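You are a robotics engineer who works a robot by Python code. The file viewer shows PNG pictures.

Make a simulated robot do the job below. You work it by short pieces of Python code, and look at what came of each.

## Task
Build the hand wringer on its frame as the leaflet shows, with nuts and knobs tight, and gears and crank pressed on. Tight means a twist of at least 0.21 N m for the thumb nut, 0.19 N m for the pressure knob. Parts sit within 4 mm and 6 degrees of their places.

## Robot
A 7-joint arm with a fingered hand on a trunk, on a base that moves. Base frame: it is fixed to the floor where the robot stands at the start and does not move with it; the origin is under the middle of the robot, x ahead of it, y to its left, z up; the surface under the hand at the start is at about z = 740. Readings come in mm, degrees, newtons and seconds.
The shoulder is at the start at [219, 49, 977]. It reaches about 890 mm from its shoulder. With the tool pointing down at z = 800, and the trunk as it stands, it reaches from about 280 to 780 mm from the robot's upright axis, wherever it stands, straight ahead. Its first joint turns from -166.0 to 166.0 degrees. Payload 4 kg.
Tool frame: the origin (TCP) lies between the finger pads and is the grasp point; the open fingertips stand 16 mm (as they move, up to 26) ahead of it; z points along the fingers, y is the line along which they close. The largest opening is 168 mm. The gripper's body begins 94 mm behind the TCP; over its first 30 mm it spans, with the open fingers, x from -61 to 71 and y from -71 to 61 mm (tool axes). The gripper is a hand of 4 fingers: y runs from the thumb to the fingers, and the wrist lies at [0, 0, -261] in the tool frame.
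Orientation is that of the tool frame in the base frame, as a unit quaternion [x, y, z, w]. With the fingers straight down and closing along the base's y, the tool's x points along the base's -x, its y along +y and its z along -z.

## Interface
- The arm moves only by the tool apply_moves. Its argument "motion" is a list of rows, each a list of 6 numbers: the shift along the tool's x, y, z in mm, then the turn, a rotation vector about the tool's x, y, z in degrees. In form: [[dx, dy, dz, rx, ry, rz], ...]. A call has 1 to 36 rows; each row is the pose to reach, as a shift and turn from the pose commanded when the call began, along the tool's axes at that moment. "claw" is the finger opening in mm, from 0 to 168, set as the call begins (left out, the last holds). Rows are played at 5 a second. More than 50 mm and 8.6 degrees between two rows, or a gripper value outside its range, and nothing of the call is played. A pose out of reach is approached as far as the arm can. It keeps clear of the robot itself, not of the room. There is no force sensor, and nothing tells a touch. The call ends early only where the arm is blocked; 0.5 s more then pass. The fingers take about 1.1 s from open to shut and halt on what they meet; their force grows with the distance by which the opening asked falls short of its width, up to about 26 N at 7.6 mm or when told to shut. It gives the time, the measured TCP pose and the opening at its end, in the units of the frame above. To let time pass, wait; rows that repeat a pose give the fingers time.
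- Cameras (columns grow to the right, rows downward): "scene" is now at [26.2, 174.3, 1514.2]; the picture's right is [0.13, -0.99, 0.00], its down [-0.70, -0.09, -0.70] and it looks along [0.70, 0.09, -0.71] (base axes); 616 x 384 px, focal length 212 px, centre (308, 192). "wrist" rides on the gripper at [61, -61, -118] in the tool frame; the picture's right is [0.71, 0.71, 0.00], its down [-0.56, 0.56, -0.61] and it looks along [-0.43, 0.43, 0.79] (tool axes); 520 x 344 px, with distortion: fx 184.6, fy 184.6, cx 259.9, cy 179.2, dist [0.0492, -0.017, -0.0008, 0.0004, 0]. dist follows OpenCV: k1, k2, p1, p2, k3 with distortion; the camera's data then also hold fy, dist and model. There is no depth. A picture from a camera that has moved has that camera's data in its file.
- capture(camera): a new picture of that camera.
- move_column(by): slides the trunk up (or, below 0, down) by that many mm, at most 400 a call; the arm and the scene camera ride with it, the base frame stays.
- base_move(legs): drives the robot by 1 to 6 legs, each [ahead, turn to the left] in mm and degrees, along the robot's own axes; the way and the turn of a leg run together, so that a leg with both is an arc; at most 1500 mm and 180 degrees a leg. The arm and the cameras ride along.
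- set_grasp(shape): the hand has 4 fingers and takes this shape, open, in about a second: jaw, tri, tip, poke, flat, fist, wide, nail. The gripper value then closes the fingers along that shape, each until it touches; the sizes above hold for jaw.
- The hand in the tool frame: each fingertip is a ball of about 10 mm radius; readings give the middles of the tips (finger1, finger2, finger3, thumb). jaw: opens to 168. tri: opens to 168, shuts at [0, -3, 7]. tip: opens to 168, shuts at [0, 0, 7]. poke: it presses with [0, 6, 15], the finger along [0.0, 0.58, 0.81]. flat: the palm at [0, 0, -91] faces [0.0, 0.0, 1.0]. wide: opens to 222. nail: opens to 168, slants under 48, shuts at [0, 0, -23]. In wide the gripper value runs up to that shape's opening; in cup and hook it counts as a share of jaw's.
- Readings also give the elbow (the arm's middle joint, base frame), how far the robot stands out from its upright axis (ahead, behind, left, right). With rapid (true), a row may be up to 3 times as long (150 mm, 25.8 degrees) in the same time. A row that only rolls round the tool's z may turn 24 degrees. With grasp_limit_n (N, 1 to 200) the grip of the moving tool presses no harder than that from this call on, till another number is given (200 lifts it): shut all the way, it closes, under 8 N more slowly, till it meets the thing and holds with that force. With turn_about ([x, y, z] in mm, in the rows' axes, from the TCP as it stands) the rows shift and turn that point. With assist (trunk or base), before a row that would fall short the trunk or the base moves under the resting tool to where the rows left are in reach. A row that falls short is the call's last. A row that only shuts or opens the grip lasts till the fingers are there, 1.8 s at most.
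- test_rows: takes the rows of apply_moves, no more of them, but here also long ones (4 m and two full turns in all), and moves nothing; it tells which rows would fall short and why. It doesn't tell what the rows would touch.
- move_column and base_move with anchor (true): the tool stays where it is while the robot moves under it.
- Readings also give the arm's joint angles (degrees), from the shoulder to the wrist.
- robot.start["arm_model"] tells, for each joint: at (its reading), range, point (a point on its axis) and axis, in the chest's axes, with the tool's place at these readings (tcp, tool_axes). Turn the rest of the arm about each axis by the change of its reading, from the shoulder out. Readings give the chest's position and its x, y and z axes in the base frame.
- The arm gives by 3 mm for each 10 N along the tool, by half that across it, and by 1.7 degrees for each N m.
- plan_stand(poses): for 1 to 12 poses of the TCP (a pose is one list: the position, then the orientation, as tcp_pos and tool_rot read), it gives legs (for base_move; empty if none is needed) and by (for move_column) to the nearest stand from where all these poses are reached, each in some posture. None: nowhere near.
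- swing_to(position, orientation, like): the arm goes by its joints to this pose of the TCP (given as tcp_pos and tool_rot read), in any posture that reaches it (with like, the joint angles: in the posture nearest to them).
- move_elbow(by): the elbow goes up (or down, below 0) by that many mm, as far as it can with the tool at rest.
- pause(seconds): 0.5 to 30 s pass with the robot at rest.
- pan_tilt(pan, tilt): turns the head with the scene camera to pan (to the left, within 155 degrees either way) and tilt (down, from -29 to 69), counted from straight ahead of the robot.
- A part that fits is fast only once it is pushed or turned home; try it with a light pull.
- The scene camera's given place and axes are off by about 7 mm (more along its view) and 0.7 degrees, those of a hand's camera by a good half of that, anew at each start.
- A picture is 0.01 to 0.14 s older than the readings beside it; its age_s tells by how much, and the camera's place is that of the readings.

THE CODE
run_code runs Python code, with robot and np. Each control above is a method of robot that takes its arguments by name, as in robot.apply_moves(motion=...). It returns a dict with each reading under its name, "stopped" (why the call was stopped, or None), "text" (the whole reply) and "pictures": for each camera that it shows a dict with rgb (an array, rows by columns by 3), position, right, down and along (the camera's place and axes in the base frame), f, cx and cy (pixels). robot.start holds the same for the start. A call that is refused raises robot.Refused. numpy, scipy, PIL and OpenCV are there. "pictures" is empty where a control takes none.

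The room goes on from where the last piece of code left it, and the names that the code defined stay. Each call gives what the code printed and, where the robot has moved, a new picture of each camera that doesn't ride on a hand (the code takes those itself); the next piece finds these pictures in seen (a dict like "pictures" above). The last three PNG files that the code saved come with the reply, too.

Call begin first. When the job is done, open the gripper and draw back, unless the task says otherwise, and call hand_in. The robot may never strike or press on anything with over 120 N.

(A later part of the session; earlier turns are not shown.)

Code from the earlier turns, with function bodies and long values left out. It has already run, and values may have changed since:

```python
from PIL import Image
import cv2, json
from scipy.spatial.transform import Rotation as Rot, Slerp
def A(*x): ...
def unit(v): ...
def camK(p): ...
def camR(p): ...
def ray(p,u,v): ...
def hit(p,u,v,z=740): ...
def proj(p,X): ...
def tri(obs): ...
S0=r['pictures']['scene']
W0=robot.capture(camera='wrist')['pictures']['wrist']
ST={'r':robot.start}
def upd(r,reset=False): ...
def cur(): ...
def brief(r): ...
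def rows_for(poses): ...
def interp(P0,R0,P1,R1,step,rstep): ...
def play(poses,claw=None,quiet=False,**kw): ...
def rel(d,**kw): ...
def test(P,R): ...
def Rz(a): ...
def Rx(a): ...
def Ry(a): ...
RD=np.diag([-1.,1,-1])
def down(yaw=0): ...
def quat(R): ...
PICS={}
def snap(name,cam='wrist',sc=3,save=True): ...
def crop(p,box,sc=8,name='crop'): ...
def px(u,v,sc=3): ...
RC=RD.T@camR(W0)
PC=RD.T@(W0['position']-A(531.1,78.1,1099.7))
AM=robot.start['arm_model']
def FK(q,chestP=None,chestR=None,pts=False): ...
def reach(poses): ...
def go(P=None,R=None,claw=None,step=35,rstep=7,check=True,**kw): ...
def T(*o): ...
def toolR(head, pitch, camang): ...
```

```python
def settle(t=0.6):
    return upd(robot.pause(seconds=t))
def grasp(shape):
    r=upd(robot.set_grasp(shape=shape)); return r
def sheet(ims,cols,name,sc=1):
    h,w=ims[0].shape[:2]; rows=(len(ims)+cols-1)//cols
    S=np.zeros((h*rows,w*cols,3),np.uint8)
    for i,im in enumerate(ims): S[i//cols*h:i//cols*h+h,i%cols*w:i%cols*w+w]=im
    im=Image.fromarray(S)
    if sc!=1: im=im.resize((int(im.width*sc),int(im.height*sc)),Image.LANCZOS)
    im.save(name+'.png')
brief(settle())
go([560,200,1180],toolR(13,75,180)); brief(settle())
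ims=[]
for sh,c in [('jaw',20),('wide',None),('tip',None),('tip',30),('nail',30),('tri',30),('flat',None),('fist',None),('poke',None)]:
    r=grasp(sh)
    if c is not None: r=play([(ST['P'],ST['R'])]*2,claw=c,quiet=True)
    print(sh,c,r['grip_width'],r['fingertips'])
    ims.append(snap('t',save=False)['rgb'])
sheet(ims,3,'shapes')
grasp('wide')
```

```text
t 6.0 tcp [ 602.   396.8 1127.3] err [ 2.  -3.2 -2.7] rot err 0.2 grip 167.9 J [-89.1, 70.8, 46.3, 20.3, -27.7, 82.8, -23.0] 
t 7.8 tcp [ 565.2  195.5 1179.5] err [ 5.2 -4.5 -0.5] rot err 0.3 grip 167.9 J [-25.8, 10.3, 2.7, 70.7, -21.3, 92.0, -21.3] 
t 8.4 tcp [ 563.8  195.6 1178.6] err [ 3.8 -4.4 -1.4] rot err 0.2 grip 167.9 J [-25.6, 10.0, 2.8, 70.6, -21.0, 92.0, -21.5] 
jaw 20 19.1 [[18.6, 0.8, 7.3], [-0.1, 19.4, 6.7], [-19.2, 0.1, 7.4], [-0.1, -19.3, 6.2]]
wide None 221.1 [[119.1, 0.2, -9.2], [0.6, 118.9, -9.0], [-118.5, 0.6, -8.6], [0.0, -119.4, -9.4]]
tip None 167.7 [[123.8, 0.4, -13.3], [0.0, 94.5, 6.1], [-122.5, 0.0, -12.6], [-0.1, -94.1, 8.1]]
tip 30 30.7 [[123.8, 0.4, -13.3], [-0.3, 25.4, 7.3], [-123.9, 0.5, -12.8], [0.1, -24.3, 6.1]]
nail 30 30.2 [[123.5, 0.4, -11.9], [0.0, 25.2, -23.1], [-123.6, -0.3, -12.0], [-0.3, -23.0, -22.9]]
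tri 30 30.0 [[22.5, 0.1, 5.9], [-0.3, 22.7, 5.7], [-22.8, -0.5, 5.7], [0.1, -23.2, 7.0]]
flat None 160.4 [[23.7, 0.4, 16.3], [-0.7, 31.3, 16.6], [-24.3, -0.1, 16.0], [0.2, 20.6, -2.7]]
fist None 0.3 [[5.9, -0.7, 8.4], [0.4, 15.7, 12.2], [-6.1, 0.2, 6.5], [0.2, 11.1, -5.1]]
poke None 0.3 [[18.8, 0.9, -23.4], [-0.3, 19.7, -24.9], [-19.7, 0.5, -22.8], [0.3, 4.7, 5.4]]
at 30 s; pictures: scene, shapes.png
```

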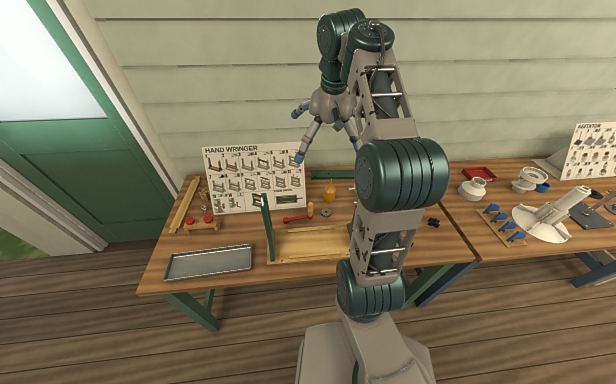

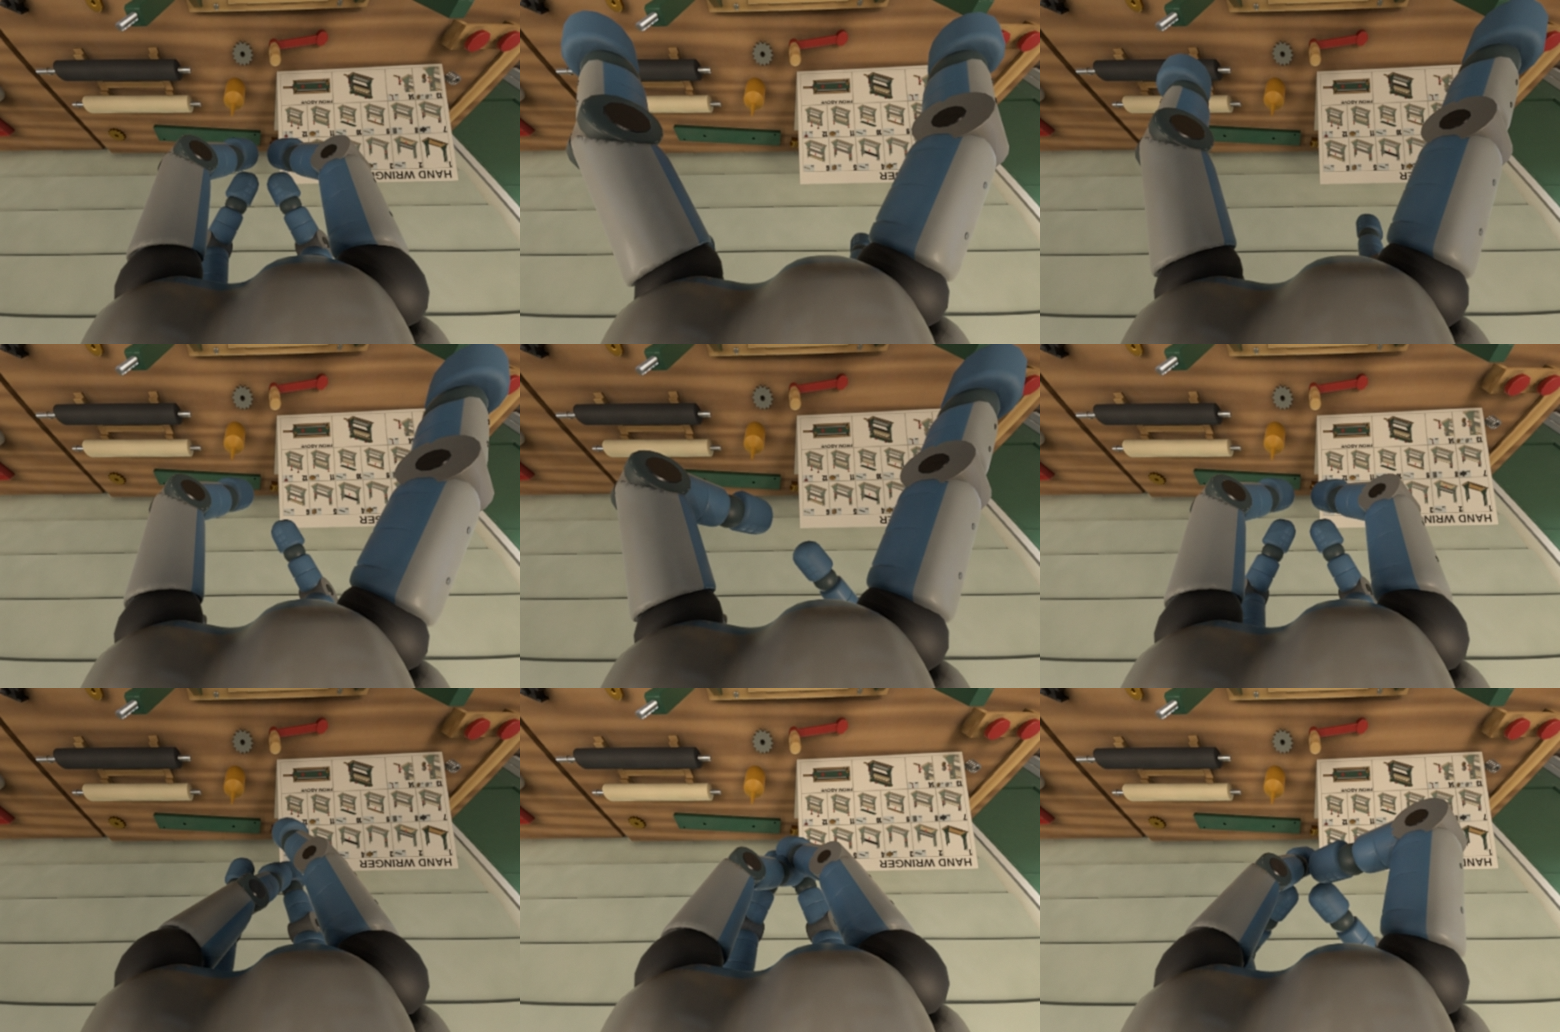

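```python
grasp('jaw'); play([(ST['P'],ST['R'])]*2,claw=4,quiet=True)
def swing(P,R,like=None):
    a=dict(position=[float(x) for x in P],orientation=quat(R))
    if like is not None: a['like']=[float(x) for x in like]
    r=upd(robot.swing_to(**a)); ST['P']=A(P);ST['R']=R.copy(); brief(r); return r
swing([560,200,1180],toolR(13,75,180),like=ST['r']['joint angles'])
brief(settle())
def shot(name,save=False,sc=3):
    settle(0.5); p=snap(name,save=save,sc=sc); p['cmd']=(ST['P'].copy(),ST['R'].copy()); p['base']=ST['r']['robot x, y, heading']; return p
ims=[]
for i,(P,R) in enumerate([([500,200,1130],toolR(13,90,180)),([430,200,1130],toolR(13,90,135)),([430,330,1130],toolR(13,90,90)),([480,350,1130],toolR(13,80,135)),([480,350,1130],toolR(13,80,200)),([480,100,1130],toolR(13,85,240)),([520,-100,1130],toolR(13,85,240)),([600,-100,1130],toolR(0,75,180)),([480,-150,1130],toolR(0,90,150))]):
    try:
        go(P,R,quiet=True); p=shot('b%d'%i); brief(ST['r']); ims.append(p['rgb'])
    except RuntimeError as e: print(i,e)
sheet(ims,3,'sv')
```

```text
t 34.6 tcp [ 560.3  199.7 1179.8] err [ 0.3 -0.3 -0.2] rot err 0.3 grip 4.2 J [-26.8, 10.9, 2.4, 70.8, -21.7, 92.2, -20.6] 
t 35.2 tcp [ 560.4  199.9 1179.6] err [ 0.4 -0.1 -0.4] rot err 0.2 grip 4.2 J [-26.8, 10.8, 2.5, 70.8, -21.7, 92.2, -20.6] 
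t 36.8 tcp [ 498.3  200.9 1128.4] err [-1.7  0.9 -1.6] rot err 0.0 grip 4.2 J [-21.7, -4.5, 0.0, 83.0, 0.4, 97.0, -32.1] 
t 39.1 tcp [ 430.9  200.1 1129.6] err [ 0.9  0.1 -0.4] rot err 0.5 grip 4.2 J [-31.4, 4.6, -13.0, 96.2, 2.1, 96.9, 11.5] 
t 41.5 tcp [ 429.2  330.  1129.3] err [-0.8  0.  -0.7] rot err 0.2 grip 4.2 J [-49.2, 10.8, 3.7, 78.6, 2.3, 97.7, 68.0] 
t 43.9 tcp [ 479.3  348.9 1129.4] err [-0.7 -1.1 -0.6] rot err 0.2 grip 4.2 J [-48.6, 20.5, 13.5, 65.2, -58.6, 92.9, 73.5] 
t 46.9 tcp [ 479.2  350.2 1130.5] err [-0.8  0.2  0.5] rot err 0.3 grip 4.2 J [-37.7, 4.4, 13.8, 64.9, -59.7, 93.8, 14.8] 
t 49.6 tcp [ 481.4  101.4 1130.5] err [1.4 1.4 0.5] rot err 0.3 grip 4.2 J [13.9, -37.2, -7.7, 90.8, -23.9, 92.3, -70.5] 
t 51.7 tcp [ 518.4  -99.6 1131.1] err [-1.6  0.4  1.1] rot err 0.3 grip 4.2 J [47.5, -53.2, 2.5, 79.7, 11.0, 93.0, -123.1] 
t 54.9 tcp [ 598.6 -101.3 1129.6] err [-1.4 -1.3 -0.4] rot err 0.2 grip 4.2 J [48.9, -62.9, 19.5, 57.8, 59.6, 85.9, -91.2] 
t 57.2 tcp [ 476.3 -150.9 1131.6] err [-3.7 -0.9  1.6] rot err 0.2 grip 4.2 J [6.2, 21.7, -7.0, 89.7, -0.2, 97.2, -42.8]
at 57 s; pictures: scene, sv.png
```

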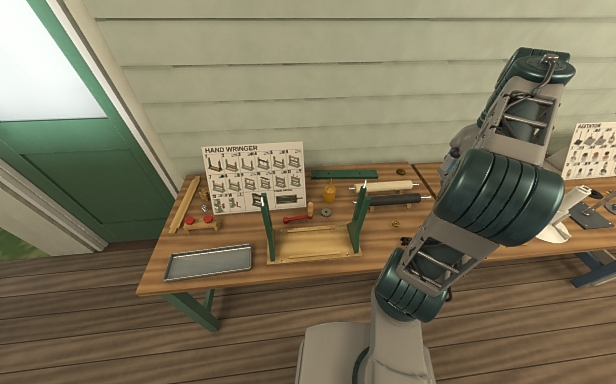

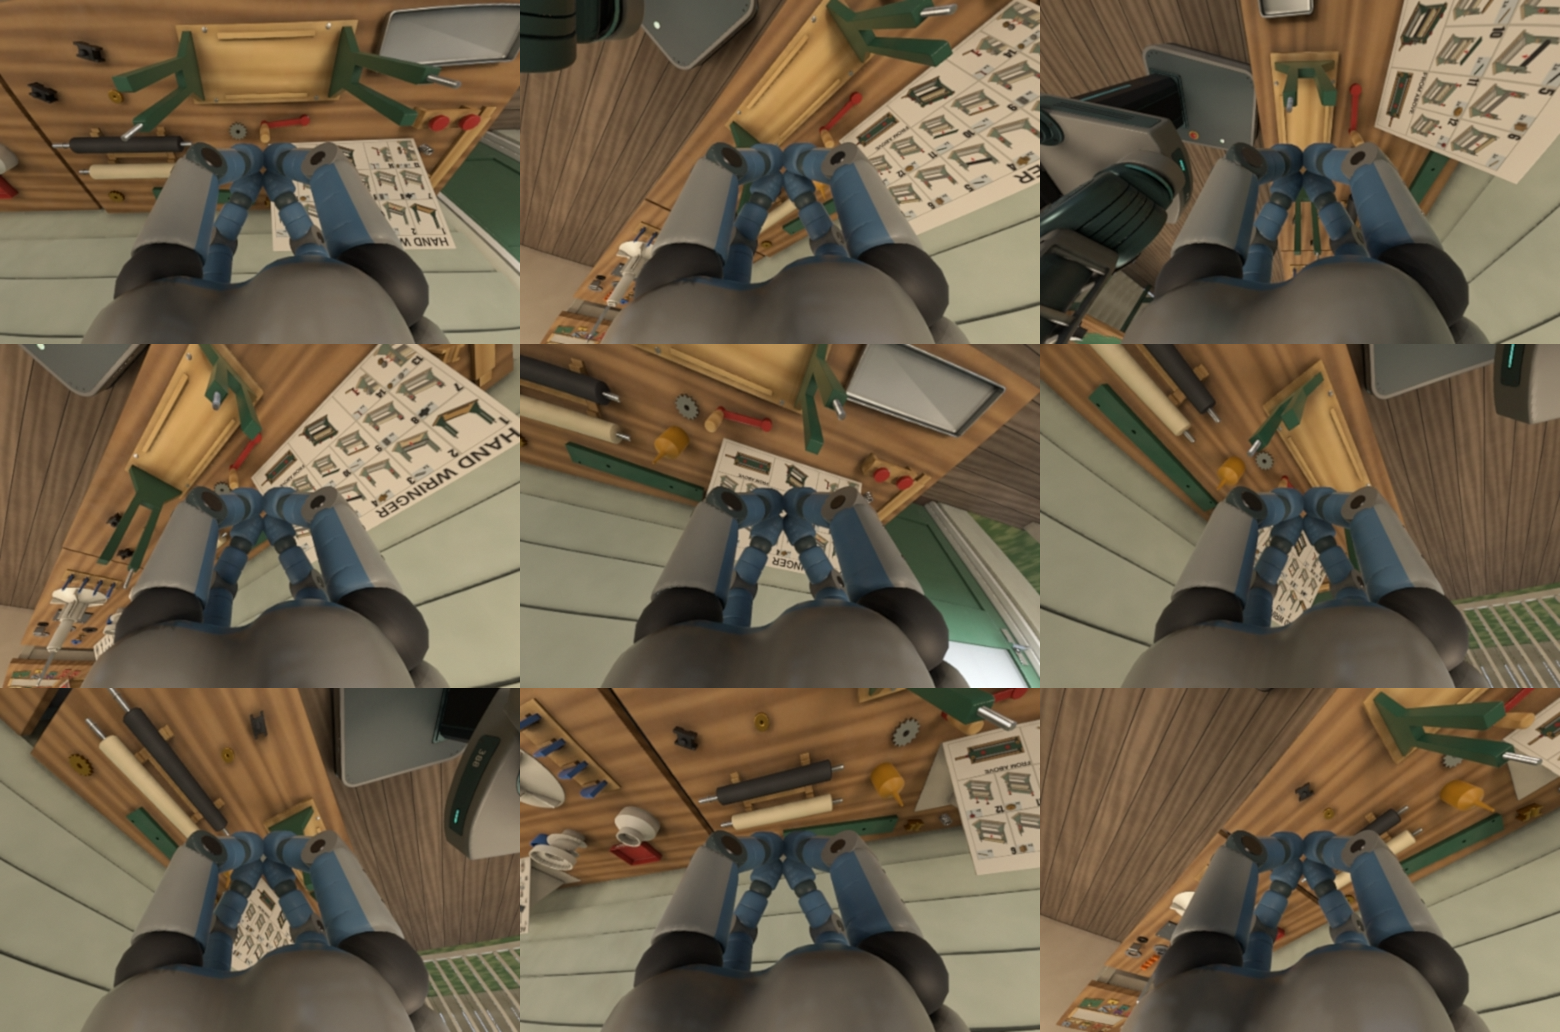

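```python
TH=13.0
def W(u,v,z): return Rz(TH)@A(u,v,z)
def U(X): return Rz(-TH)@A(X)
print('leg feet',U(hit(S0,650/3,990/3,0)),U(hit(S0,1255/3,918/3,0)), 'wall',U(hit(S0,420/3,722/3,0)))
print('table corners',U(hit(S0,410/3,880/3,755)),U(hit(S0,1440/3,780/3,755)),U(hit(S0,560/3,525/3,755)))
go([450,0,1150],toolR(0,90,180))
def base(legs,**kw):
    b0=ST['r']['robot x, y, heading']
    r=upd(robot.base_move(legs=[[float(a),float(b)] for a,b in legs],**kw),True)
    print('base',b0,'->',r['robot x, y, heading'],r['stopped'],'stands out',r['stands out']); return r
def sync():
    P,R=cur(); swing(P,R,like=ST['r']['joint angles'])
r=base([[0,103],[330,0],[0,-90],[80,0]])
print(r['text'])
```

```text
leg feet [432.2 688.2   0. ] [ 440.2 -600.3    0. ] wall [1135.6 1440.     0. ]
table corners [385.9 720.8 755. ] [ 384.8 -528.7  755. ] [1009.5  737.7  755. ]
t 58.6 tcp [ 450.     1.8 1147.2] err [ 0.   1.8 -2.8] rot err 0.2 grip 4.2 J [-8.6, 14.4, -18.1, 96.9, -0.1, 101.2, -50.5] 
base [0.6, 1.9, 0.1] -> [-6.7, 337.6, 13.4] None stands out [509.0, 255.0, 267.0, 267.0]
clock: 70.1
tcp_pos: [431.9, 443.1, 1147.6]
tool_rot: [0.274, 0.962, 0.0, -0.002]
grip_width: 4.2
shape: jaw
fingertips: [[13.3, -0.1, 7.4], [0.3, 13.6, 7.5], [-13.5, -0.2, 7.2], [0.3, -12.0, 6.8]]
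joint angles: [-8.5, 14.2, -18.0, 96.8, 0.5, 101.4, -50.8]
elbow: [162.0, 405.3, 1319.5]
trunk travel left (down, up): [-540.0, 50.0]
robot x, y, heading: [-6.7, 337.6, 13.4]
stands out: [509.0, 255.0, 267.0, 267.0]
chest position: [-3.5, 337.2, 1056.6]
chest axes: [[0.9724, 0.2333, 0.0002], [-0.2333, 0.9724, -0.0001], [-0.0002, 0.0, 1.0]]
head pan, tilt: [7.4, 45.2]
at 70 s; pictures: scene
```

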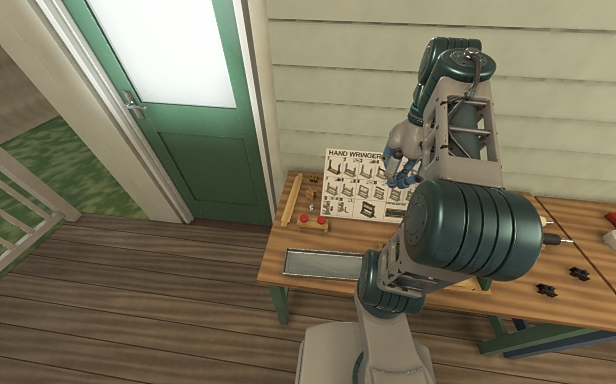

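```python
sync()
def TU(*o):
    obs=[((PICS[n] if isinstance(n,str) else n),*px(u,v)) for n,u,v in o]
    X,e=tri(obs); print(U(X),np.round(e,1)); return U(X)
BR=TU(('W0',820,491),('a1',762,370),('a2',763,98))
TR=TU(('W0',742,808),('a1',698,652),('a2',766,507))
TL=TU(('a2',1350,502),('b0',455*3,248*3),('S0',605,440))
BL=TU(('a2',1338,94),('b0',414*3,139*3),('S0',641,645))
def TR_(head,pitch,cam): return toolR(TH+head,pitch,cam)
def gu(u,v,z,R=None,**kw): return go(W(u,v,z),R,**kw)
gu(620,420,1120,TR_(0,80,180)); shot('c0',True)
```

```text
t 70.7 tcp [ 431.4  442.6 1146.9] err [-0.5 -0.5 -0.7] rot err 0.1 grip 4.2 J [-8.5, 14.2, -18.4, 97.1, 0.5, 101.4, -50.9] 
[701.4 108.7 744.1] [0.1 0.3 0.5]
[ 847.   115.4 1004.9] [1.  0.3 0.8]
[ 836.5  523.  1012.2] [4.  6.4 5.2]
[684.  513.5 768. ] [3.  3.4 3.5]
t 71.9 tcp [ 507.   545.9 1119. ] err [-2.6 -2.8 -1. ] rot err 0.2 grip 4.2 J [-32.1, 32.3, -4.3, 90.3, 1.0, 84.2, -45.8]
at 72 s; pictures: scene, c0.png
```

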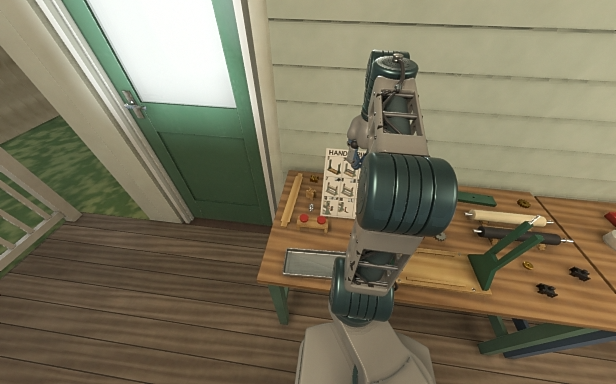

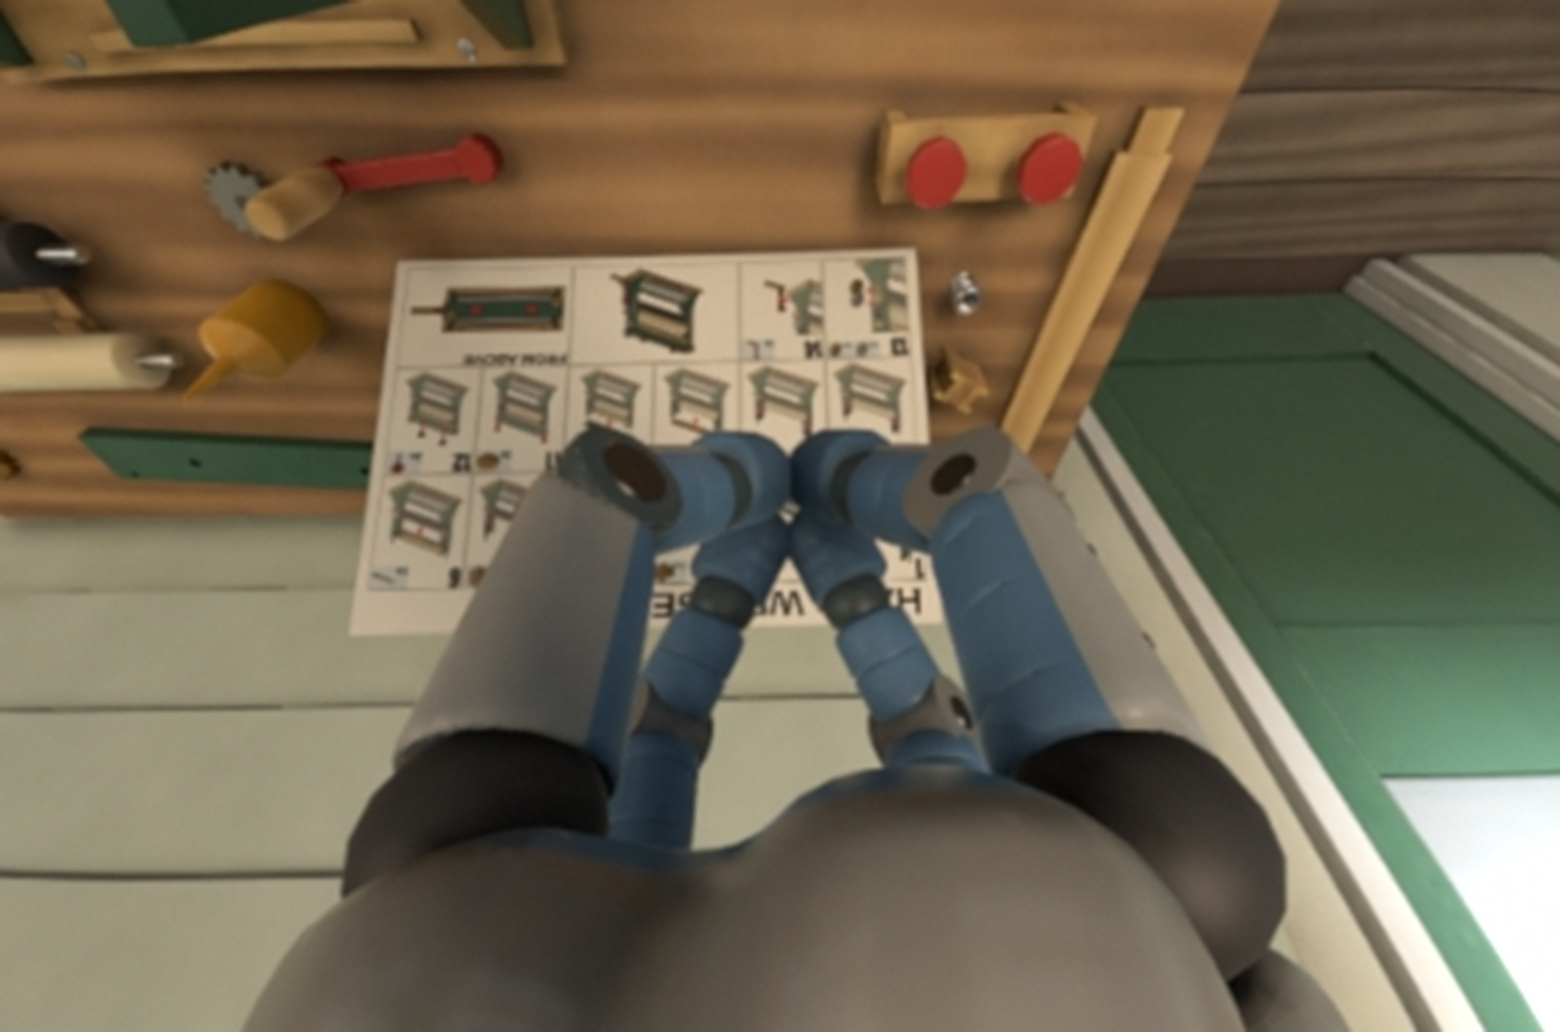

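```python
LO=A([r_[0] for r_ in AM['range']]);HI=A([r_[1] for r_ in AM['range']])
def IK(P,R,q0,it=40):
    q=A(q0).copy()
    for _ in range(it):
        p,Rr,J=FK(q,pts=True)
        e=np.r_[P-p,300*Rot.from_matrix(R@Rr.T).as_rotvec()]
        if np.linalg.norm(e)<0.3: break
        Jm=np.zeros((6,7))
        for i in range(7):
            q2=q.copy();q2[i]+=0.1;p2,R2=FK(q2)
            Jm[:,i]=np.r_[p2-p,300*Rot.from_matrix(R2@Rr.T).as_rotvec()]/0.1
        dq=Jm.T@np.linalg.solve(Jm@Jm.T+0.05*np.eye(6),e)
        q=np.clip(q+dq*min(1,15/np.abs(dq).max()),LO,HI)
    return q,np.linalg.norm(e)
BOX={'upL':((468,238,745),(548,266,1070)),'upR':((468,-74,745),(548,-44,1070)),'table':((385,-1500,700),(1010,735,748)),'wall':((1030,-2000,0),(1300,2000,2500)),
     'oil':((715,-35,745),(765,15,880)),'crankh':((645,50,745),(680,90,850)),'knobs':((600,500,745),(660,640,810))}
def dbox(X,b):
    lo,hi=A(b[0]),A(b[1]); d=np.maximum(np.maximum(lo-X,X-hi),0); return np.linalg.norm(d,axis=-1)
def dleaf(X):
    o=A(698,110,745);es=A(.5,0,.866);n=A(-.866,0,.5)
    Y=np.stack([(X-o)@es,X[...,1]-110,(X-o)@n],-1); return dbox(Y,((0,0,-5),(303,420,0)))
def body(q,P,R,hand=True):
    _,_,J=FK(q,pts=True); S=[]
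    for a,b,r_,n in[(J[0],J[1],80,'sh'),(J[2],J[3],70,'upper'),(J[3],J[4],58,'fore'),(J[4],J[5],55,'fore2')]:
        for t in np.linspace(0,1,7): S.append((a+(b-a)*t,r_,n))
    for z,r_ in[(-261,58),(-225,45),(-190,40),(-150,52),(-120,62),(-90,62)]: S.append((P+R@A(0,0,z),r_,'wrist'))
    S.append((P+R@A(61,-61,-125),26,'cam'))
    if hand:
        for ft in ST['r']['fingertips']:
            ft=A(ft); d=unit([ft[0],ft[1],0]); root=d*45+A(0,0,-100); rr=np.hypot(ft[0],ft[1]); kn=d*(min(rr+32,45+0.7*rr))+A(0,0,-30)
            for t in np.linspace(0,1,4):
                S.append((P+R@(root+(kn-root)*t),15,'fing')); S.append((P+R@(kn+(ft-kn)*t),11,'tip'))
    return S
def clear(poses,skip=(),hand=True,show=True):
    q=A(ST['r']['joint angles']); best={}
    for k,(P,R) in enumerate(poses):
        q,e=IK(P,R,q); S=body(q,P,R,hand)
        X=np.array([s[0] for s in S])@Rz(TH); rr=A([s[1] for s in S])
        for n in list(BOX)+['leaf']:
            if n in skip: continue
            d=(dleaf(X) if n=='leaf' else dbox(X,BOX[n]))-rr; i=d.argmin()
            if n not in best or d[i]<best[n][0]: best[n]=(round(float(d[i])),S[i][2],k)
    b=sorted(best.items(),key=lambda t:t[1][0])
    if show: print('clear',b[:3],'q',q.round(),'ikerr %.1f'%e)
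    return b[0][1][0],b[:3]
def sgo(X,R=None,margin=12,skip=(),hand=True,**kw):
    R=ST['R'] if R is None else R; P=W(*X)
    m,b=clear(interp(ST['P'],ST['R'],P,R,25,8),skip,hand,show=False)
    if m<margin: raise RuntimeError('too close '+str(b))
    return go(P,R,**kw)
def LP(v,s,d): return A(698+.5*s-.866*d,v,745+.866*s+.5*d)
def rect(p,v0,v1,s0,s1,sc=4,L=None):
    if isinstance(p,str): p=PICS[p]
    vv,ss=np.meshgrid(np.arange(v1,v0,-1/sc),np.arange(s1,s0,-1/sc))
    X=np.stack([698+.5*ss,vv,745+.866*ss],-1).reshape(-1,3)@Rz(TH).T
    uv=projn(p,X).reshape(*vv.shape,2).astype(np.float32)
    return cv2.remap(p['rgb'],uv[...,0],uv[...,1],cv2.INTER_CUBIC)
def projn(p,X):
    c=(X-p['position'])@camR(p); z=np.maximum(c[...,2],1e-3); x=c[...,0]/z;y=c[...,1]/z
    k1,k2,p1,p2,k3=p.get('dist',np.zeros(5)); r2=x*x+y*y; bad=(r2>4.2)|(c[...,2]<1)
    f=1+k1*r2+k2*r2*r2
    xd=x*f+2*p1*x*y+p2*(r2+2*x*x); yd=y*f+p1*(r2+2*y*y)+2*p2*x*y
    uv=np.stack([p['f']*xd+p['cx'],p.get('fy',p['f'])*yd+p['cy']],-1); uv[bad]=-1000; return uv
sgo((620,450,1120),TR_(0,75,90)); sgo((650,450,1100),TR_(0,62,0))
sgo(LP(440,170,70),TR_(0,60,0)); shot('l0',True)
```

```text
t 75.5 tcp [ 502.5  577.9 1120.6] err [-0.4 -0.   0.6] rot err 0.1 grip 4.2 J [-32.8, 24.1, -7.9, 94.8, 11.9, 78.0, 42.2] 
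t 78.7 tcp [ 531.1  584.2 1098.4] err [-1.  -0.5 -1.6] rot err 0.1 grip 4.2 J [-33.0, 24.8, -14.3, 109.4, 7.7, 57.0, 136.3] 
t 80.3 tcp [604.8 590.6 928.9] err [-0.1 -0.6  1.7] rot err 0.3 grip 4.2 J [-29.1, 23.9, 8.4, 121.4, 3.0, 20.4, 139.0]
at 81 s; pictures: scene, l0.png
```

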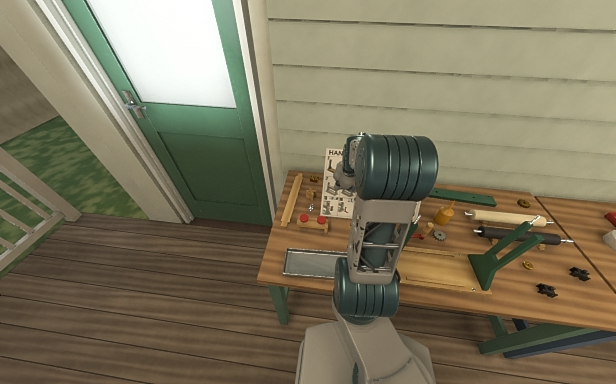

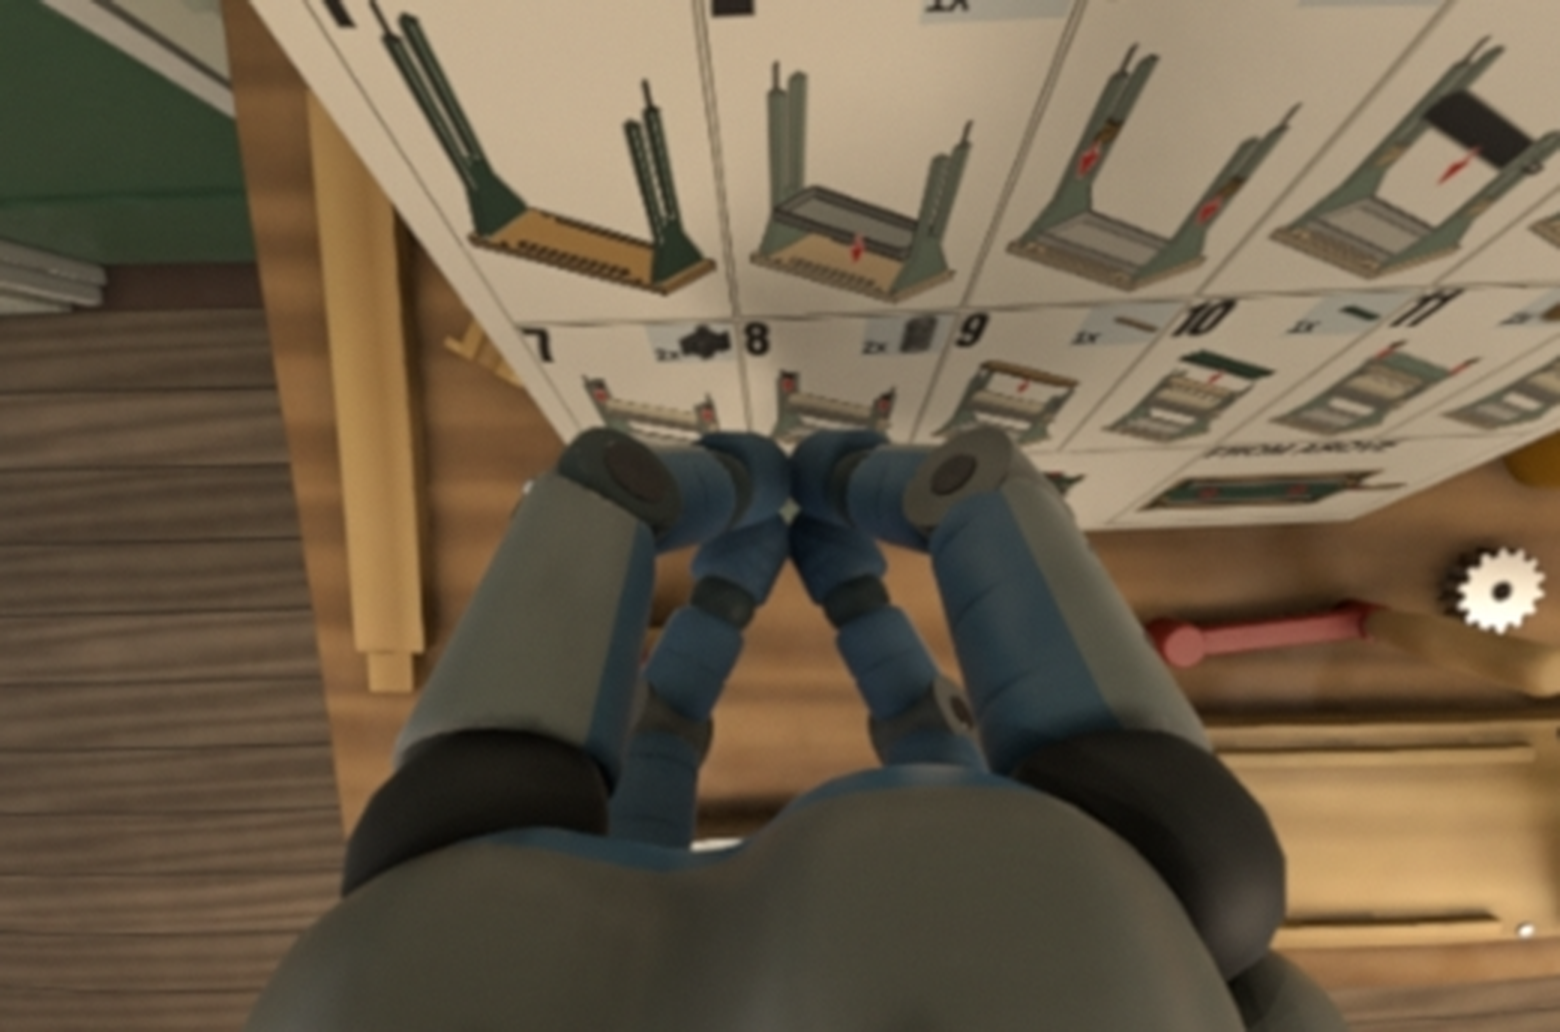

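```python
LN=[]
def scan(lst):
    for v,s,d,head in lst:
        try:
            sgo(LP(v,s,d),TR_(head,60,0),quiet=True,margin=15); n='l%d'%(len(LN)+1); shot(n); LN.append(n); print(n,v,s,d)
        except RuntimeError as e: print('skip',v,s,d,str(e)[:200])
scan([(480,195,45,0),(410,195,45,0),(340,195,45,0),(270,195,45,0),(340,165,45,-10),(410,165,45,0),(480,165,45,0),(480,105,45,0),(410,105,45,0),(345,105,45,-15),(345,75,45,-20),(410,75,45,0),(480,75,45,0),(470,20,60,0),(410,20,60,0),(360,20,60,-25)])
def mosaic(names,v0,v1,s0,s1,sc=5,pw=8):
    acc=0;wa=0
    vv,ss=np.meshgrid(np.arange(v1,v0,-1/sc),np.arange(s1,s0,-1/sc))
    X=np.stack([698+.5*ss,vv,745+.866*ss],-1)@Rz(TH).T
    for n in names:
        p=PICS[n]; uv=projn(p,X).astype(np.float32)
        im=cv2.remap(p['rgb'],uv[...,0],uv[...,1],cv2.INTER_CUBIC).astype(float)
        ok=(uv[...,0]>1)&(uv[...,0]<518)&(uv[...,1]>1)&(uv[...,1]<138)
        gx=np.gradient(uv,axis=1);gy=np.gradient(uv,axis=0)
        det=np.abs(gx[...,0]*gy[...,1]-gx[...,1]*gy[...,0]); det=np.minimum(det*sc*sc,20)
        ok=cv2.erode(ok.astype(np.uint8),np.ones((5,5)))>0
        w=ok*det**pw; acc=acc+im*w[...,None];wa=wa+w
    return np.clip(acc/np.maximum(wa,1e-20)[...,None],0,255).astype(np.uint8)
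Image.fromarray(mosaic(LN,200,535,0,305,5,30)).save('m.png')
```

```text
l1 480 195 45
l2 410 195 45
l3 340 195 45
l4 270 195 45
l5 340 165 45
l6 410 165 45
l7 480 165 45
l8 480 105 45
l9 410 105 45
l10 345 105 45
l11 345 75 45
l12 410 75 45
l13 480 75 45
skip 470 20 60 too close [('knobs', (-15, 'fing', 2)), ('table', (22, 'tip', 2)), ('leaf', (28, 'tip', 0))]
skip 410 20 60 too close [('knobs', (8, 'fing', 0)), ('table', (22, 'tip', 3)), ('leaf', (27, 'tip', 0))]
skip 360 20 60 too close [('knobs', (11, 'fing', 0)), ('table', (22, 'tip', 5)), ('leaf', (26, 'tip', 0))]
code12:20: RuntimeWarning: overflow encountered in power
  w=ok*det**pw; acc=acc+im*w[...,None];wa=wa+w
code12:20: RuntimeWarning: invalid value encountered in multiply
  w=ok*det**pw; acc=acc+im*w[...,None];wa=wa+w
code12:21: RuntimeWarning: invalid value encountered in cast
  return np.clip(acc/np.maximum(wa,1e-20)[...,None],0,255).astype(np.uint8)
at 100 s; pictures: scene, m.png
```

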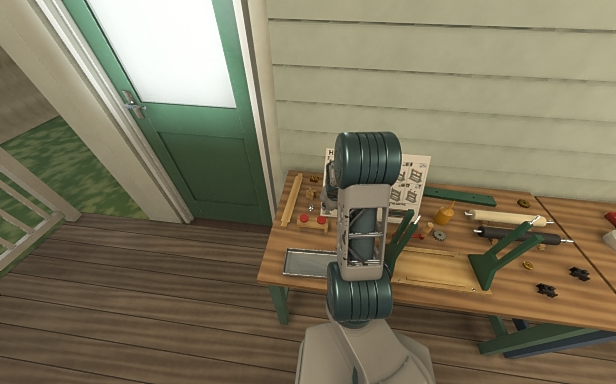

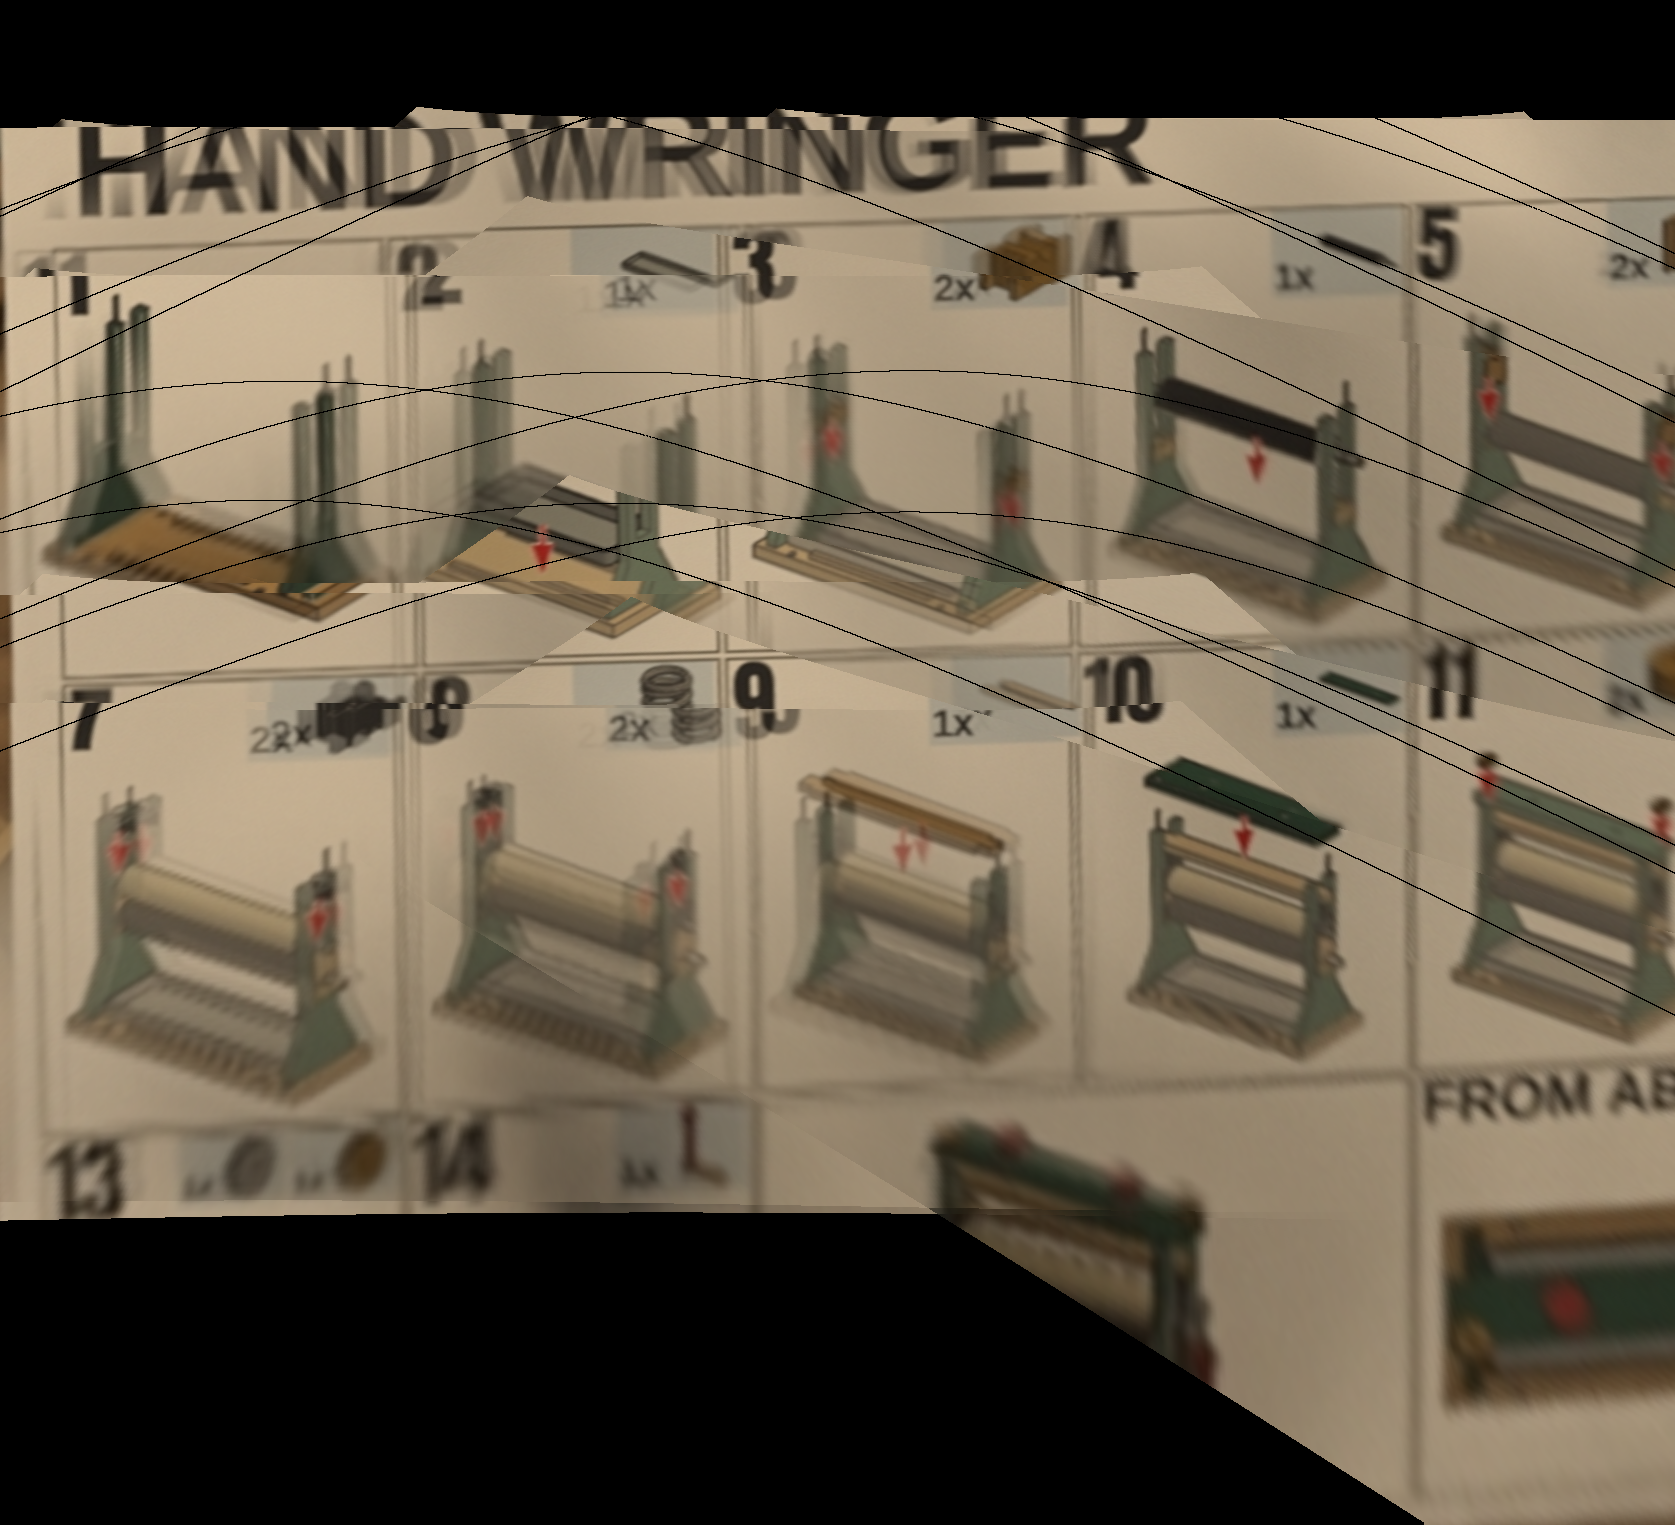

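```python
for q_ in [(885,115),(885,205),(1095,118),(1075,200)]: print(U(hit(PICS['c0'],*px(*q_),790)))
scan([(410,75,45,0),(410,45,50,0),(410,15,60,0),(445,15,60,0),(375,15,60,-25),(375,45,50,-25),(410,75,60,0),(410,170,80,0)])
def scan2(lst):
    for X,h,pi,c in lst:
        try:
            sgo(X,TR_(h,pi,c),quiet=True,margin=20); n='l%d'%(len(LN)+1); shot(n); LN.append(n); print(n,X,h,pi,c,ST['r']['joint angles'])
        except RuntimeError as e: print('skip',X,str(e)[:200])
scan2([((680,420,1000),0,55,45),((670,420,960),-10,50,90),((670,400,1050),-20,55,135),((680,400,1080),0,55,180),((680,300,1100),0,65,225),((680,420,1080),0,70,180)])
sheet([PICS[n]['rgb'][:150] for n in LN[13:]],3,'sv')
```

```text
[594.5 484.4 790. ]
[643.4 491.7 790. ]
[597.1 614.6 790. ]
[641.7 620.4 790. ]
l14 410 75 45
l15 410 45 50
l16 410 15 60
skip 445 15 60 too close [('knobs', (7, 'fing', 1)), ('table', (18, 'tip', 1)), ('leaf', (38, 'tip', 1))]
l17 375 15 60
l18 375 45 50
l19 410 75 60
l20 410 170 80
l21 (680, 420, 1000) 0 55 45 [-32.3, 32.6, -10.2, 129.2, 0.0, 26.0, 90.3]
l22 (670, 420, 960) -10 50 90 [-35.5, 26.7, -7.7, 138.9, 12.4, 10.3, 57.9]
l23 (670, 400, 1050) -20 55 135 [-32.7, 20.1, -12.0, 121.1, 23.0, 38.0, 13.5]
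l24 (680, 400, 1080) 0 55 180 [-18.3, 13.1, -18.2, 120.1, 4.7, 43.0, -43.5]
l25 (680, 300, 1100) 0 65 225 [-1.0, 10.8, -10.8, 104.7, -8.2, 61.1, -91.4]
l26 (680, 420, 1080) 0 70 180 [-17.8, 9.2, -4.4, 100.5, 7.4, 64.2, -43.3]
at 124 s; pictures: scene, sv.png
```

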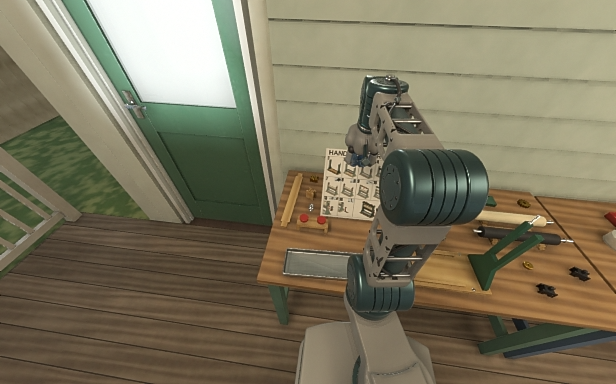

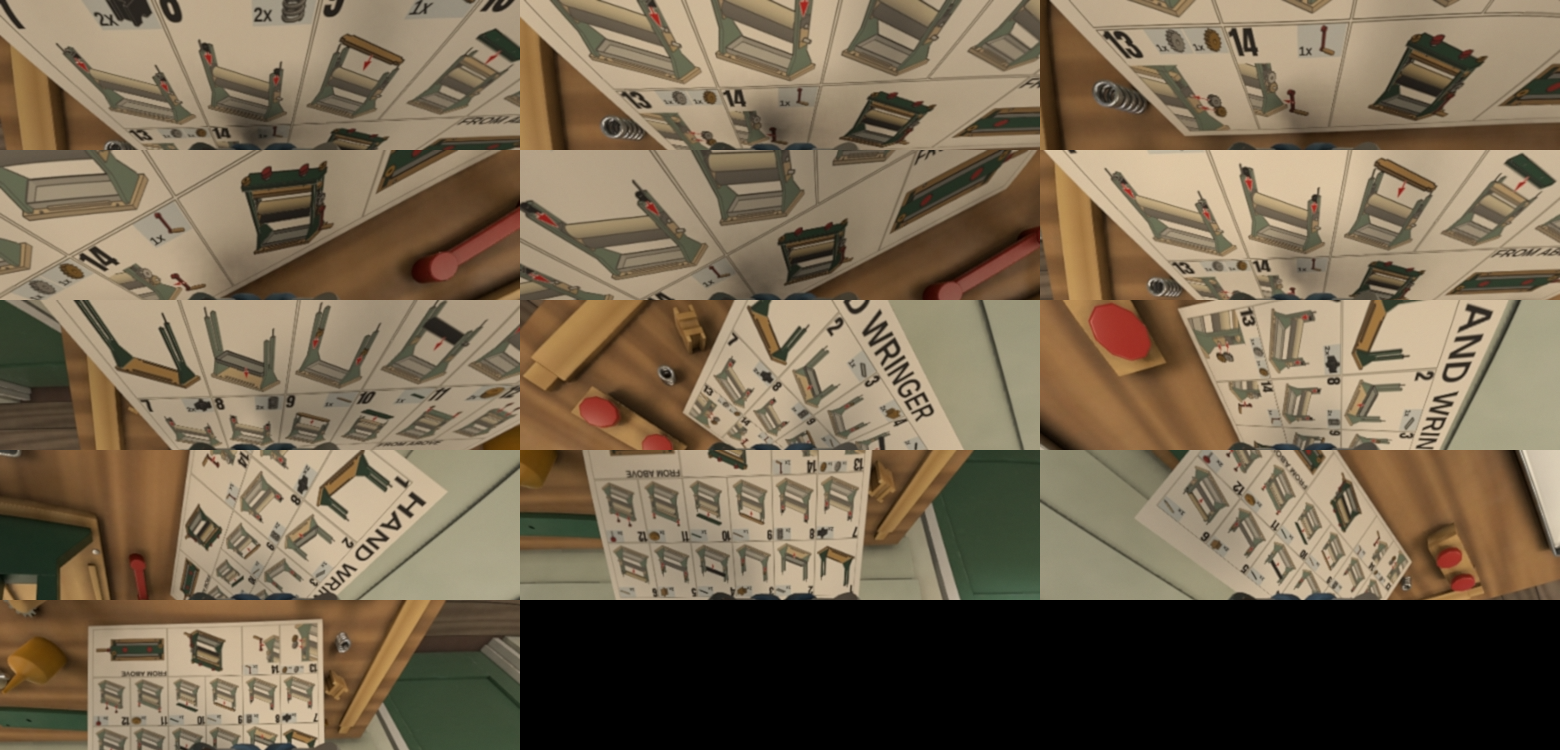

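```python
from scipy.optimize import least_squares
from scipy.sparse import lil_matrix
# nominal mount from all pictures
Ms=[];Ps=[]
for n in LN:
    p=PICS[n];P,R=p['tool'];Ms.append(R.T@camR(p));Ps.append(R.T@(p['position']-P))
print(np.mean(Ps,0),np.std(Ps,0)); RC0=Rot.from_matrix(Ms).mean().as_matrix(); PC0=np.mean(Ps,0); print(np.round(RC0,4), np.degrees((Rot.from_matrix(RC0).inv()*Rot.from_matrix(Ms)).as_rotvec()).std(0).round(3).tolist())
E=np.array([np.r_[PICS[n]['tool'][0]-PICS[n]['cmd'][0],np.degrees(Rot.from_matrix(PICS[n]['tool'][1]@PICS[n]['cmd'][1].T).as_rotvec())] for n in LN]); print('meas-cmd',E.mean(0).round(2).tolist(),E.std(0).round(2).tolist())
K=camK(W0);DIST=np.array(W0['dist'],float)
def undist(uv): return cv2.undistortPointsIter(np.array(uv,float).reshape(-1,1,2),K,DIST,None,None,(3,100,1e-9))[:,0]
def rv(v): return Rot.from_rotvec(np.radians(v)).as_matrix()
def campose(p,mount,d=np.zeros(6),src='cmd'):
    P,R=p[src]; P=P+d[:3]; R=rv(d[3:])@R
    return P+R@(PC0+mount[:3]), R@RC0@rv(mount[3:])
def mk(p,o,Rc): 
    q=dict(p); q['position']=o;q['right'],q['down'],q['along']=Rc.T; return q
def leafframe(pl):
    R=Rz(TH+pl[1])@Ry(pl[2]); o=W(698+pl[0],320,745)
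    return o,R@A(0,-1,0),R@A(.5,0,np.sqrt(.75))
def rectL(q,pl,sc=2,box=(-225,225,-10,310),vmax=138):
    o,ex,es=leafframe(pl); a,s=np.meshgrid(np.arange(box[0],box[1],1/sc),np.arange(box[3],box[2],-1/sc))
    X=o+a[...,None]*ex+s[...,None]*es; uv=projn(q,X).astype(np.float32)
    ok=(uv[...,0]>1)&(uv[...,0]<518)&(uv[...,1]>1)&(uv[...,1]<vmax)
    return cv2.remap(q['rgb'],uv[...,0],uv[...,1],cv2.INTER_CUBIC),ok,uv
def matchall(Q,pl,search=14,half=14):
    RS=[]
    for q in Q:
        im,ok,uv=rectL(q,pl); g=cv2.cvtColor(im,cv2.COLOR_RGB2GRAY).astype(np.float32); g=np.log(g+20); g=cv2.GaussianBlur(g,(0,0),1.5)-cv2.GaussianBlur(g,(0,0),8)
        ok[:40]=0;ok[-36:]=0;ok[:,:45]=0;ok[:,-50:]=0
        gx=np.gradient(uv,axis=1);gy=np.gradient(uv,axis=0); res=np.minimum(np.linalg.norm(gx,axis=-1),np.linalg.norm(gy,axis=-1))*2
        ok&=res>0.4
        RS.append((g,cv2.erode(ok.astype(np.uint8),np.ones((2*half+3,2*half+3))),uv))
    M=[]
    for i in range(len(Q)):
        g,ok,uv=RS[i]; f=cv2.goodFeaturesToTrack(g,60,0.08,22,mask=ok,blockSize=11)
        if f is None: continue
        for j in range(len(Q)):
            if i==j: continue
            h,okj,uvj=RS[j]
            for x,y in f[:,0].astype(int):
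                if not okj[y,x]: continue
                s=search*2; y0=max(0,y-half-s);x0=max(0,x-half-s)
                c=cv2.matchTemplate(h[y0:y+half+s+1,x0:x+half+s+1],g[y-half:y+half+1,x-half:x+half+1],cv2.TM_CCOEFF_NORMED)
                _,mx,_,(a,b)=cv2.minMaxLoc(c)
                if mx<0.85 or a in(0,c.shape[1]-1) or b in(0,c.shape[0]-1): continue
                da=.5*(c[b,a-1]-c[b,a+1])/(c[b,a-1]-2*mx+c[b,a+1]);db=.5*(c[b-1,a]-c[b+1,a])/(c[b-1,a]-2*mx+c[b+1,a])
                xx,yy=x0+a+half+da,y0+b+half+db
                if not okj[int(yy),int(xx)]: continue
                M.append((i,j,*uv[y,x],*cv2.remap(uvj,np.float32([[xx]]),np.float32([[yy]]),cv2.INTER_LINEAR)[0,0]))
    return np.array(M)
CN=LN+['c0']; x0=np.zeros(9+6*len(CN))
def solve(M,x0,src='cmd',sp=0.7,sr=0.15):
    I=M[:,0].astype(int);Jx=M[:,1].astype(int)
    di=np.c_[undist(M[:,2:4]),np.ones(len(M))];dj=np.c_[undist(M[:,4:6]),np.ones(len(M))]
    def f(x):
        C=[campose(PICS[n],x[:6],x[9+6*k:15+6*k],src) for k,n in enumerate(CN)]
        O=np.array([c[0] for c in C]);RR=np.array([c[1] for c in C]); o,ex,es=leafframe(x[6:9]);nn=np.cross(ex,es)
        def X(I,d):
            dd=np.einsum('nij,nj->ni',RR[I],d); t=((o-O[I])@nn)/(dd@nn); return O[I]+dd*t[:,None],t
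        (a,ta),(b,tb)=X(I,di),X(Jx,dj); w=200/(np.abs(ta)+np.abs(tb))
        d=x[9:].reshape(-1,6)
        return np.r_[np.c_[(a-b)@ex*w,(a-b)@es*w].ravel()/1.0,(d/A([sp]*3+[sr]*3)).ravel(),x[:3]/5,x[3:6]/0.6]
    s=least_squares(f,x0,loss='soft_l1',f_scale=1.0,max_nfev=25); return s
for it,se in enumerate([14,4]):
    Q=[mk(PICS[n],*campose(PICS[n],x0[:6],x0[9+6*k:15+6*k])) for k,n in enumerate(CN)]
    M=matchall(Q,x0[6:9],se); M=M[np.random.RandomState(0).permutation(len(M))[:3000]]; s=solve(M,x0); x0=s.x
    print(len(M),'mount',x0[:6].round(2).tolist(),'plane',x0[6:9].round(2).tolist(),'med res',np.median(np.abs(s.fun[:2*len(M)])),'dev',x0[9:].reshape(-1,6).std(0).round(2).tolist())
s2=solve(M,x0,'tool'); print('tool src',s2.x[:9].round(2).tolist(),s2.x[9:].reshape(-1,6).std(0).round(2).tolist())
print(np.sqrt(np.diag(np.linalg.inv(s.jac.T@s.jac)))[:9].round(2).tolist())
```

```text
[  61.   -61.8 -117.7] [0.8 0.9 0.7]
[[ 0.7 -0.6 -0.4]
 [ 0.7  0.6  0.4]
 [ 0.  -0.6  0.8]] [0.078, 0.071, 0.088]
meas-cmd [-0.09, -0.24, -0.13, 0.06, -0.02, 0.08] [1.63, 1.45, 1.1, 0.16, 0.12, 0.09]
3000 mount [1.79, -4.3, -1.94, -0.41, 0.05, 0.45] plane [-3.44, 1.44, 0.03] med res 0.06461276600283111 dev [1.38, 1.14, 0.83, 0.09, 0.06, 0.07]
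3000 mount [1.79, -4.26, -1.9, -0.4, 0.05, 0.44] plane [-3.27, 1.48, 0.03] med res 0.05313718016532708 dev [1.38, 1.13, 0.84, 0.08, 0.07, 0.07]
tool src [1.03, -4.66, -0.28, -0.48, 0.3, 0.15, -1.88, 1.84, 0.07] [0.6, 0.44, 0.46, 0.03, 0.03, 0.05]
[0.45, 0.49, 2.03, 0.1, 0.12, 0.17, 2.19, 0.18, 0.15]
at 124 s; pictures: none, as the robot has not moved
```

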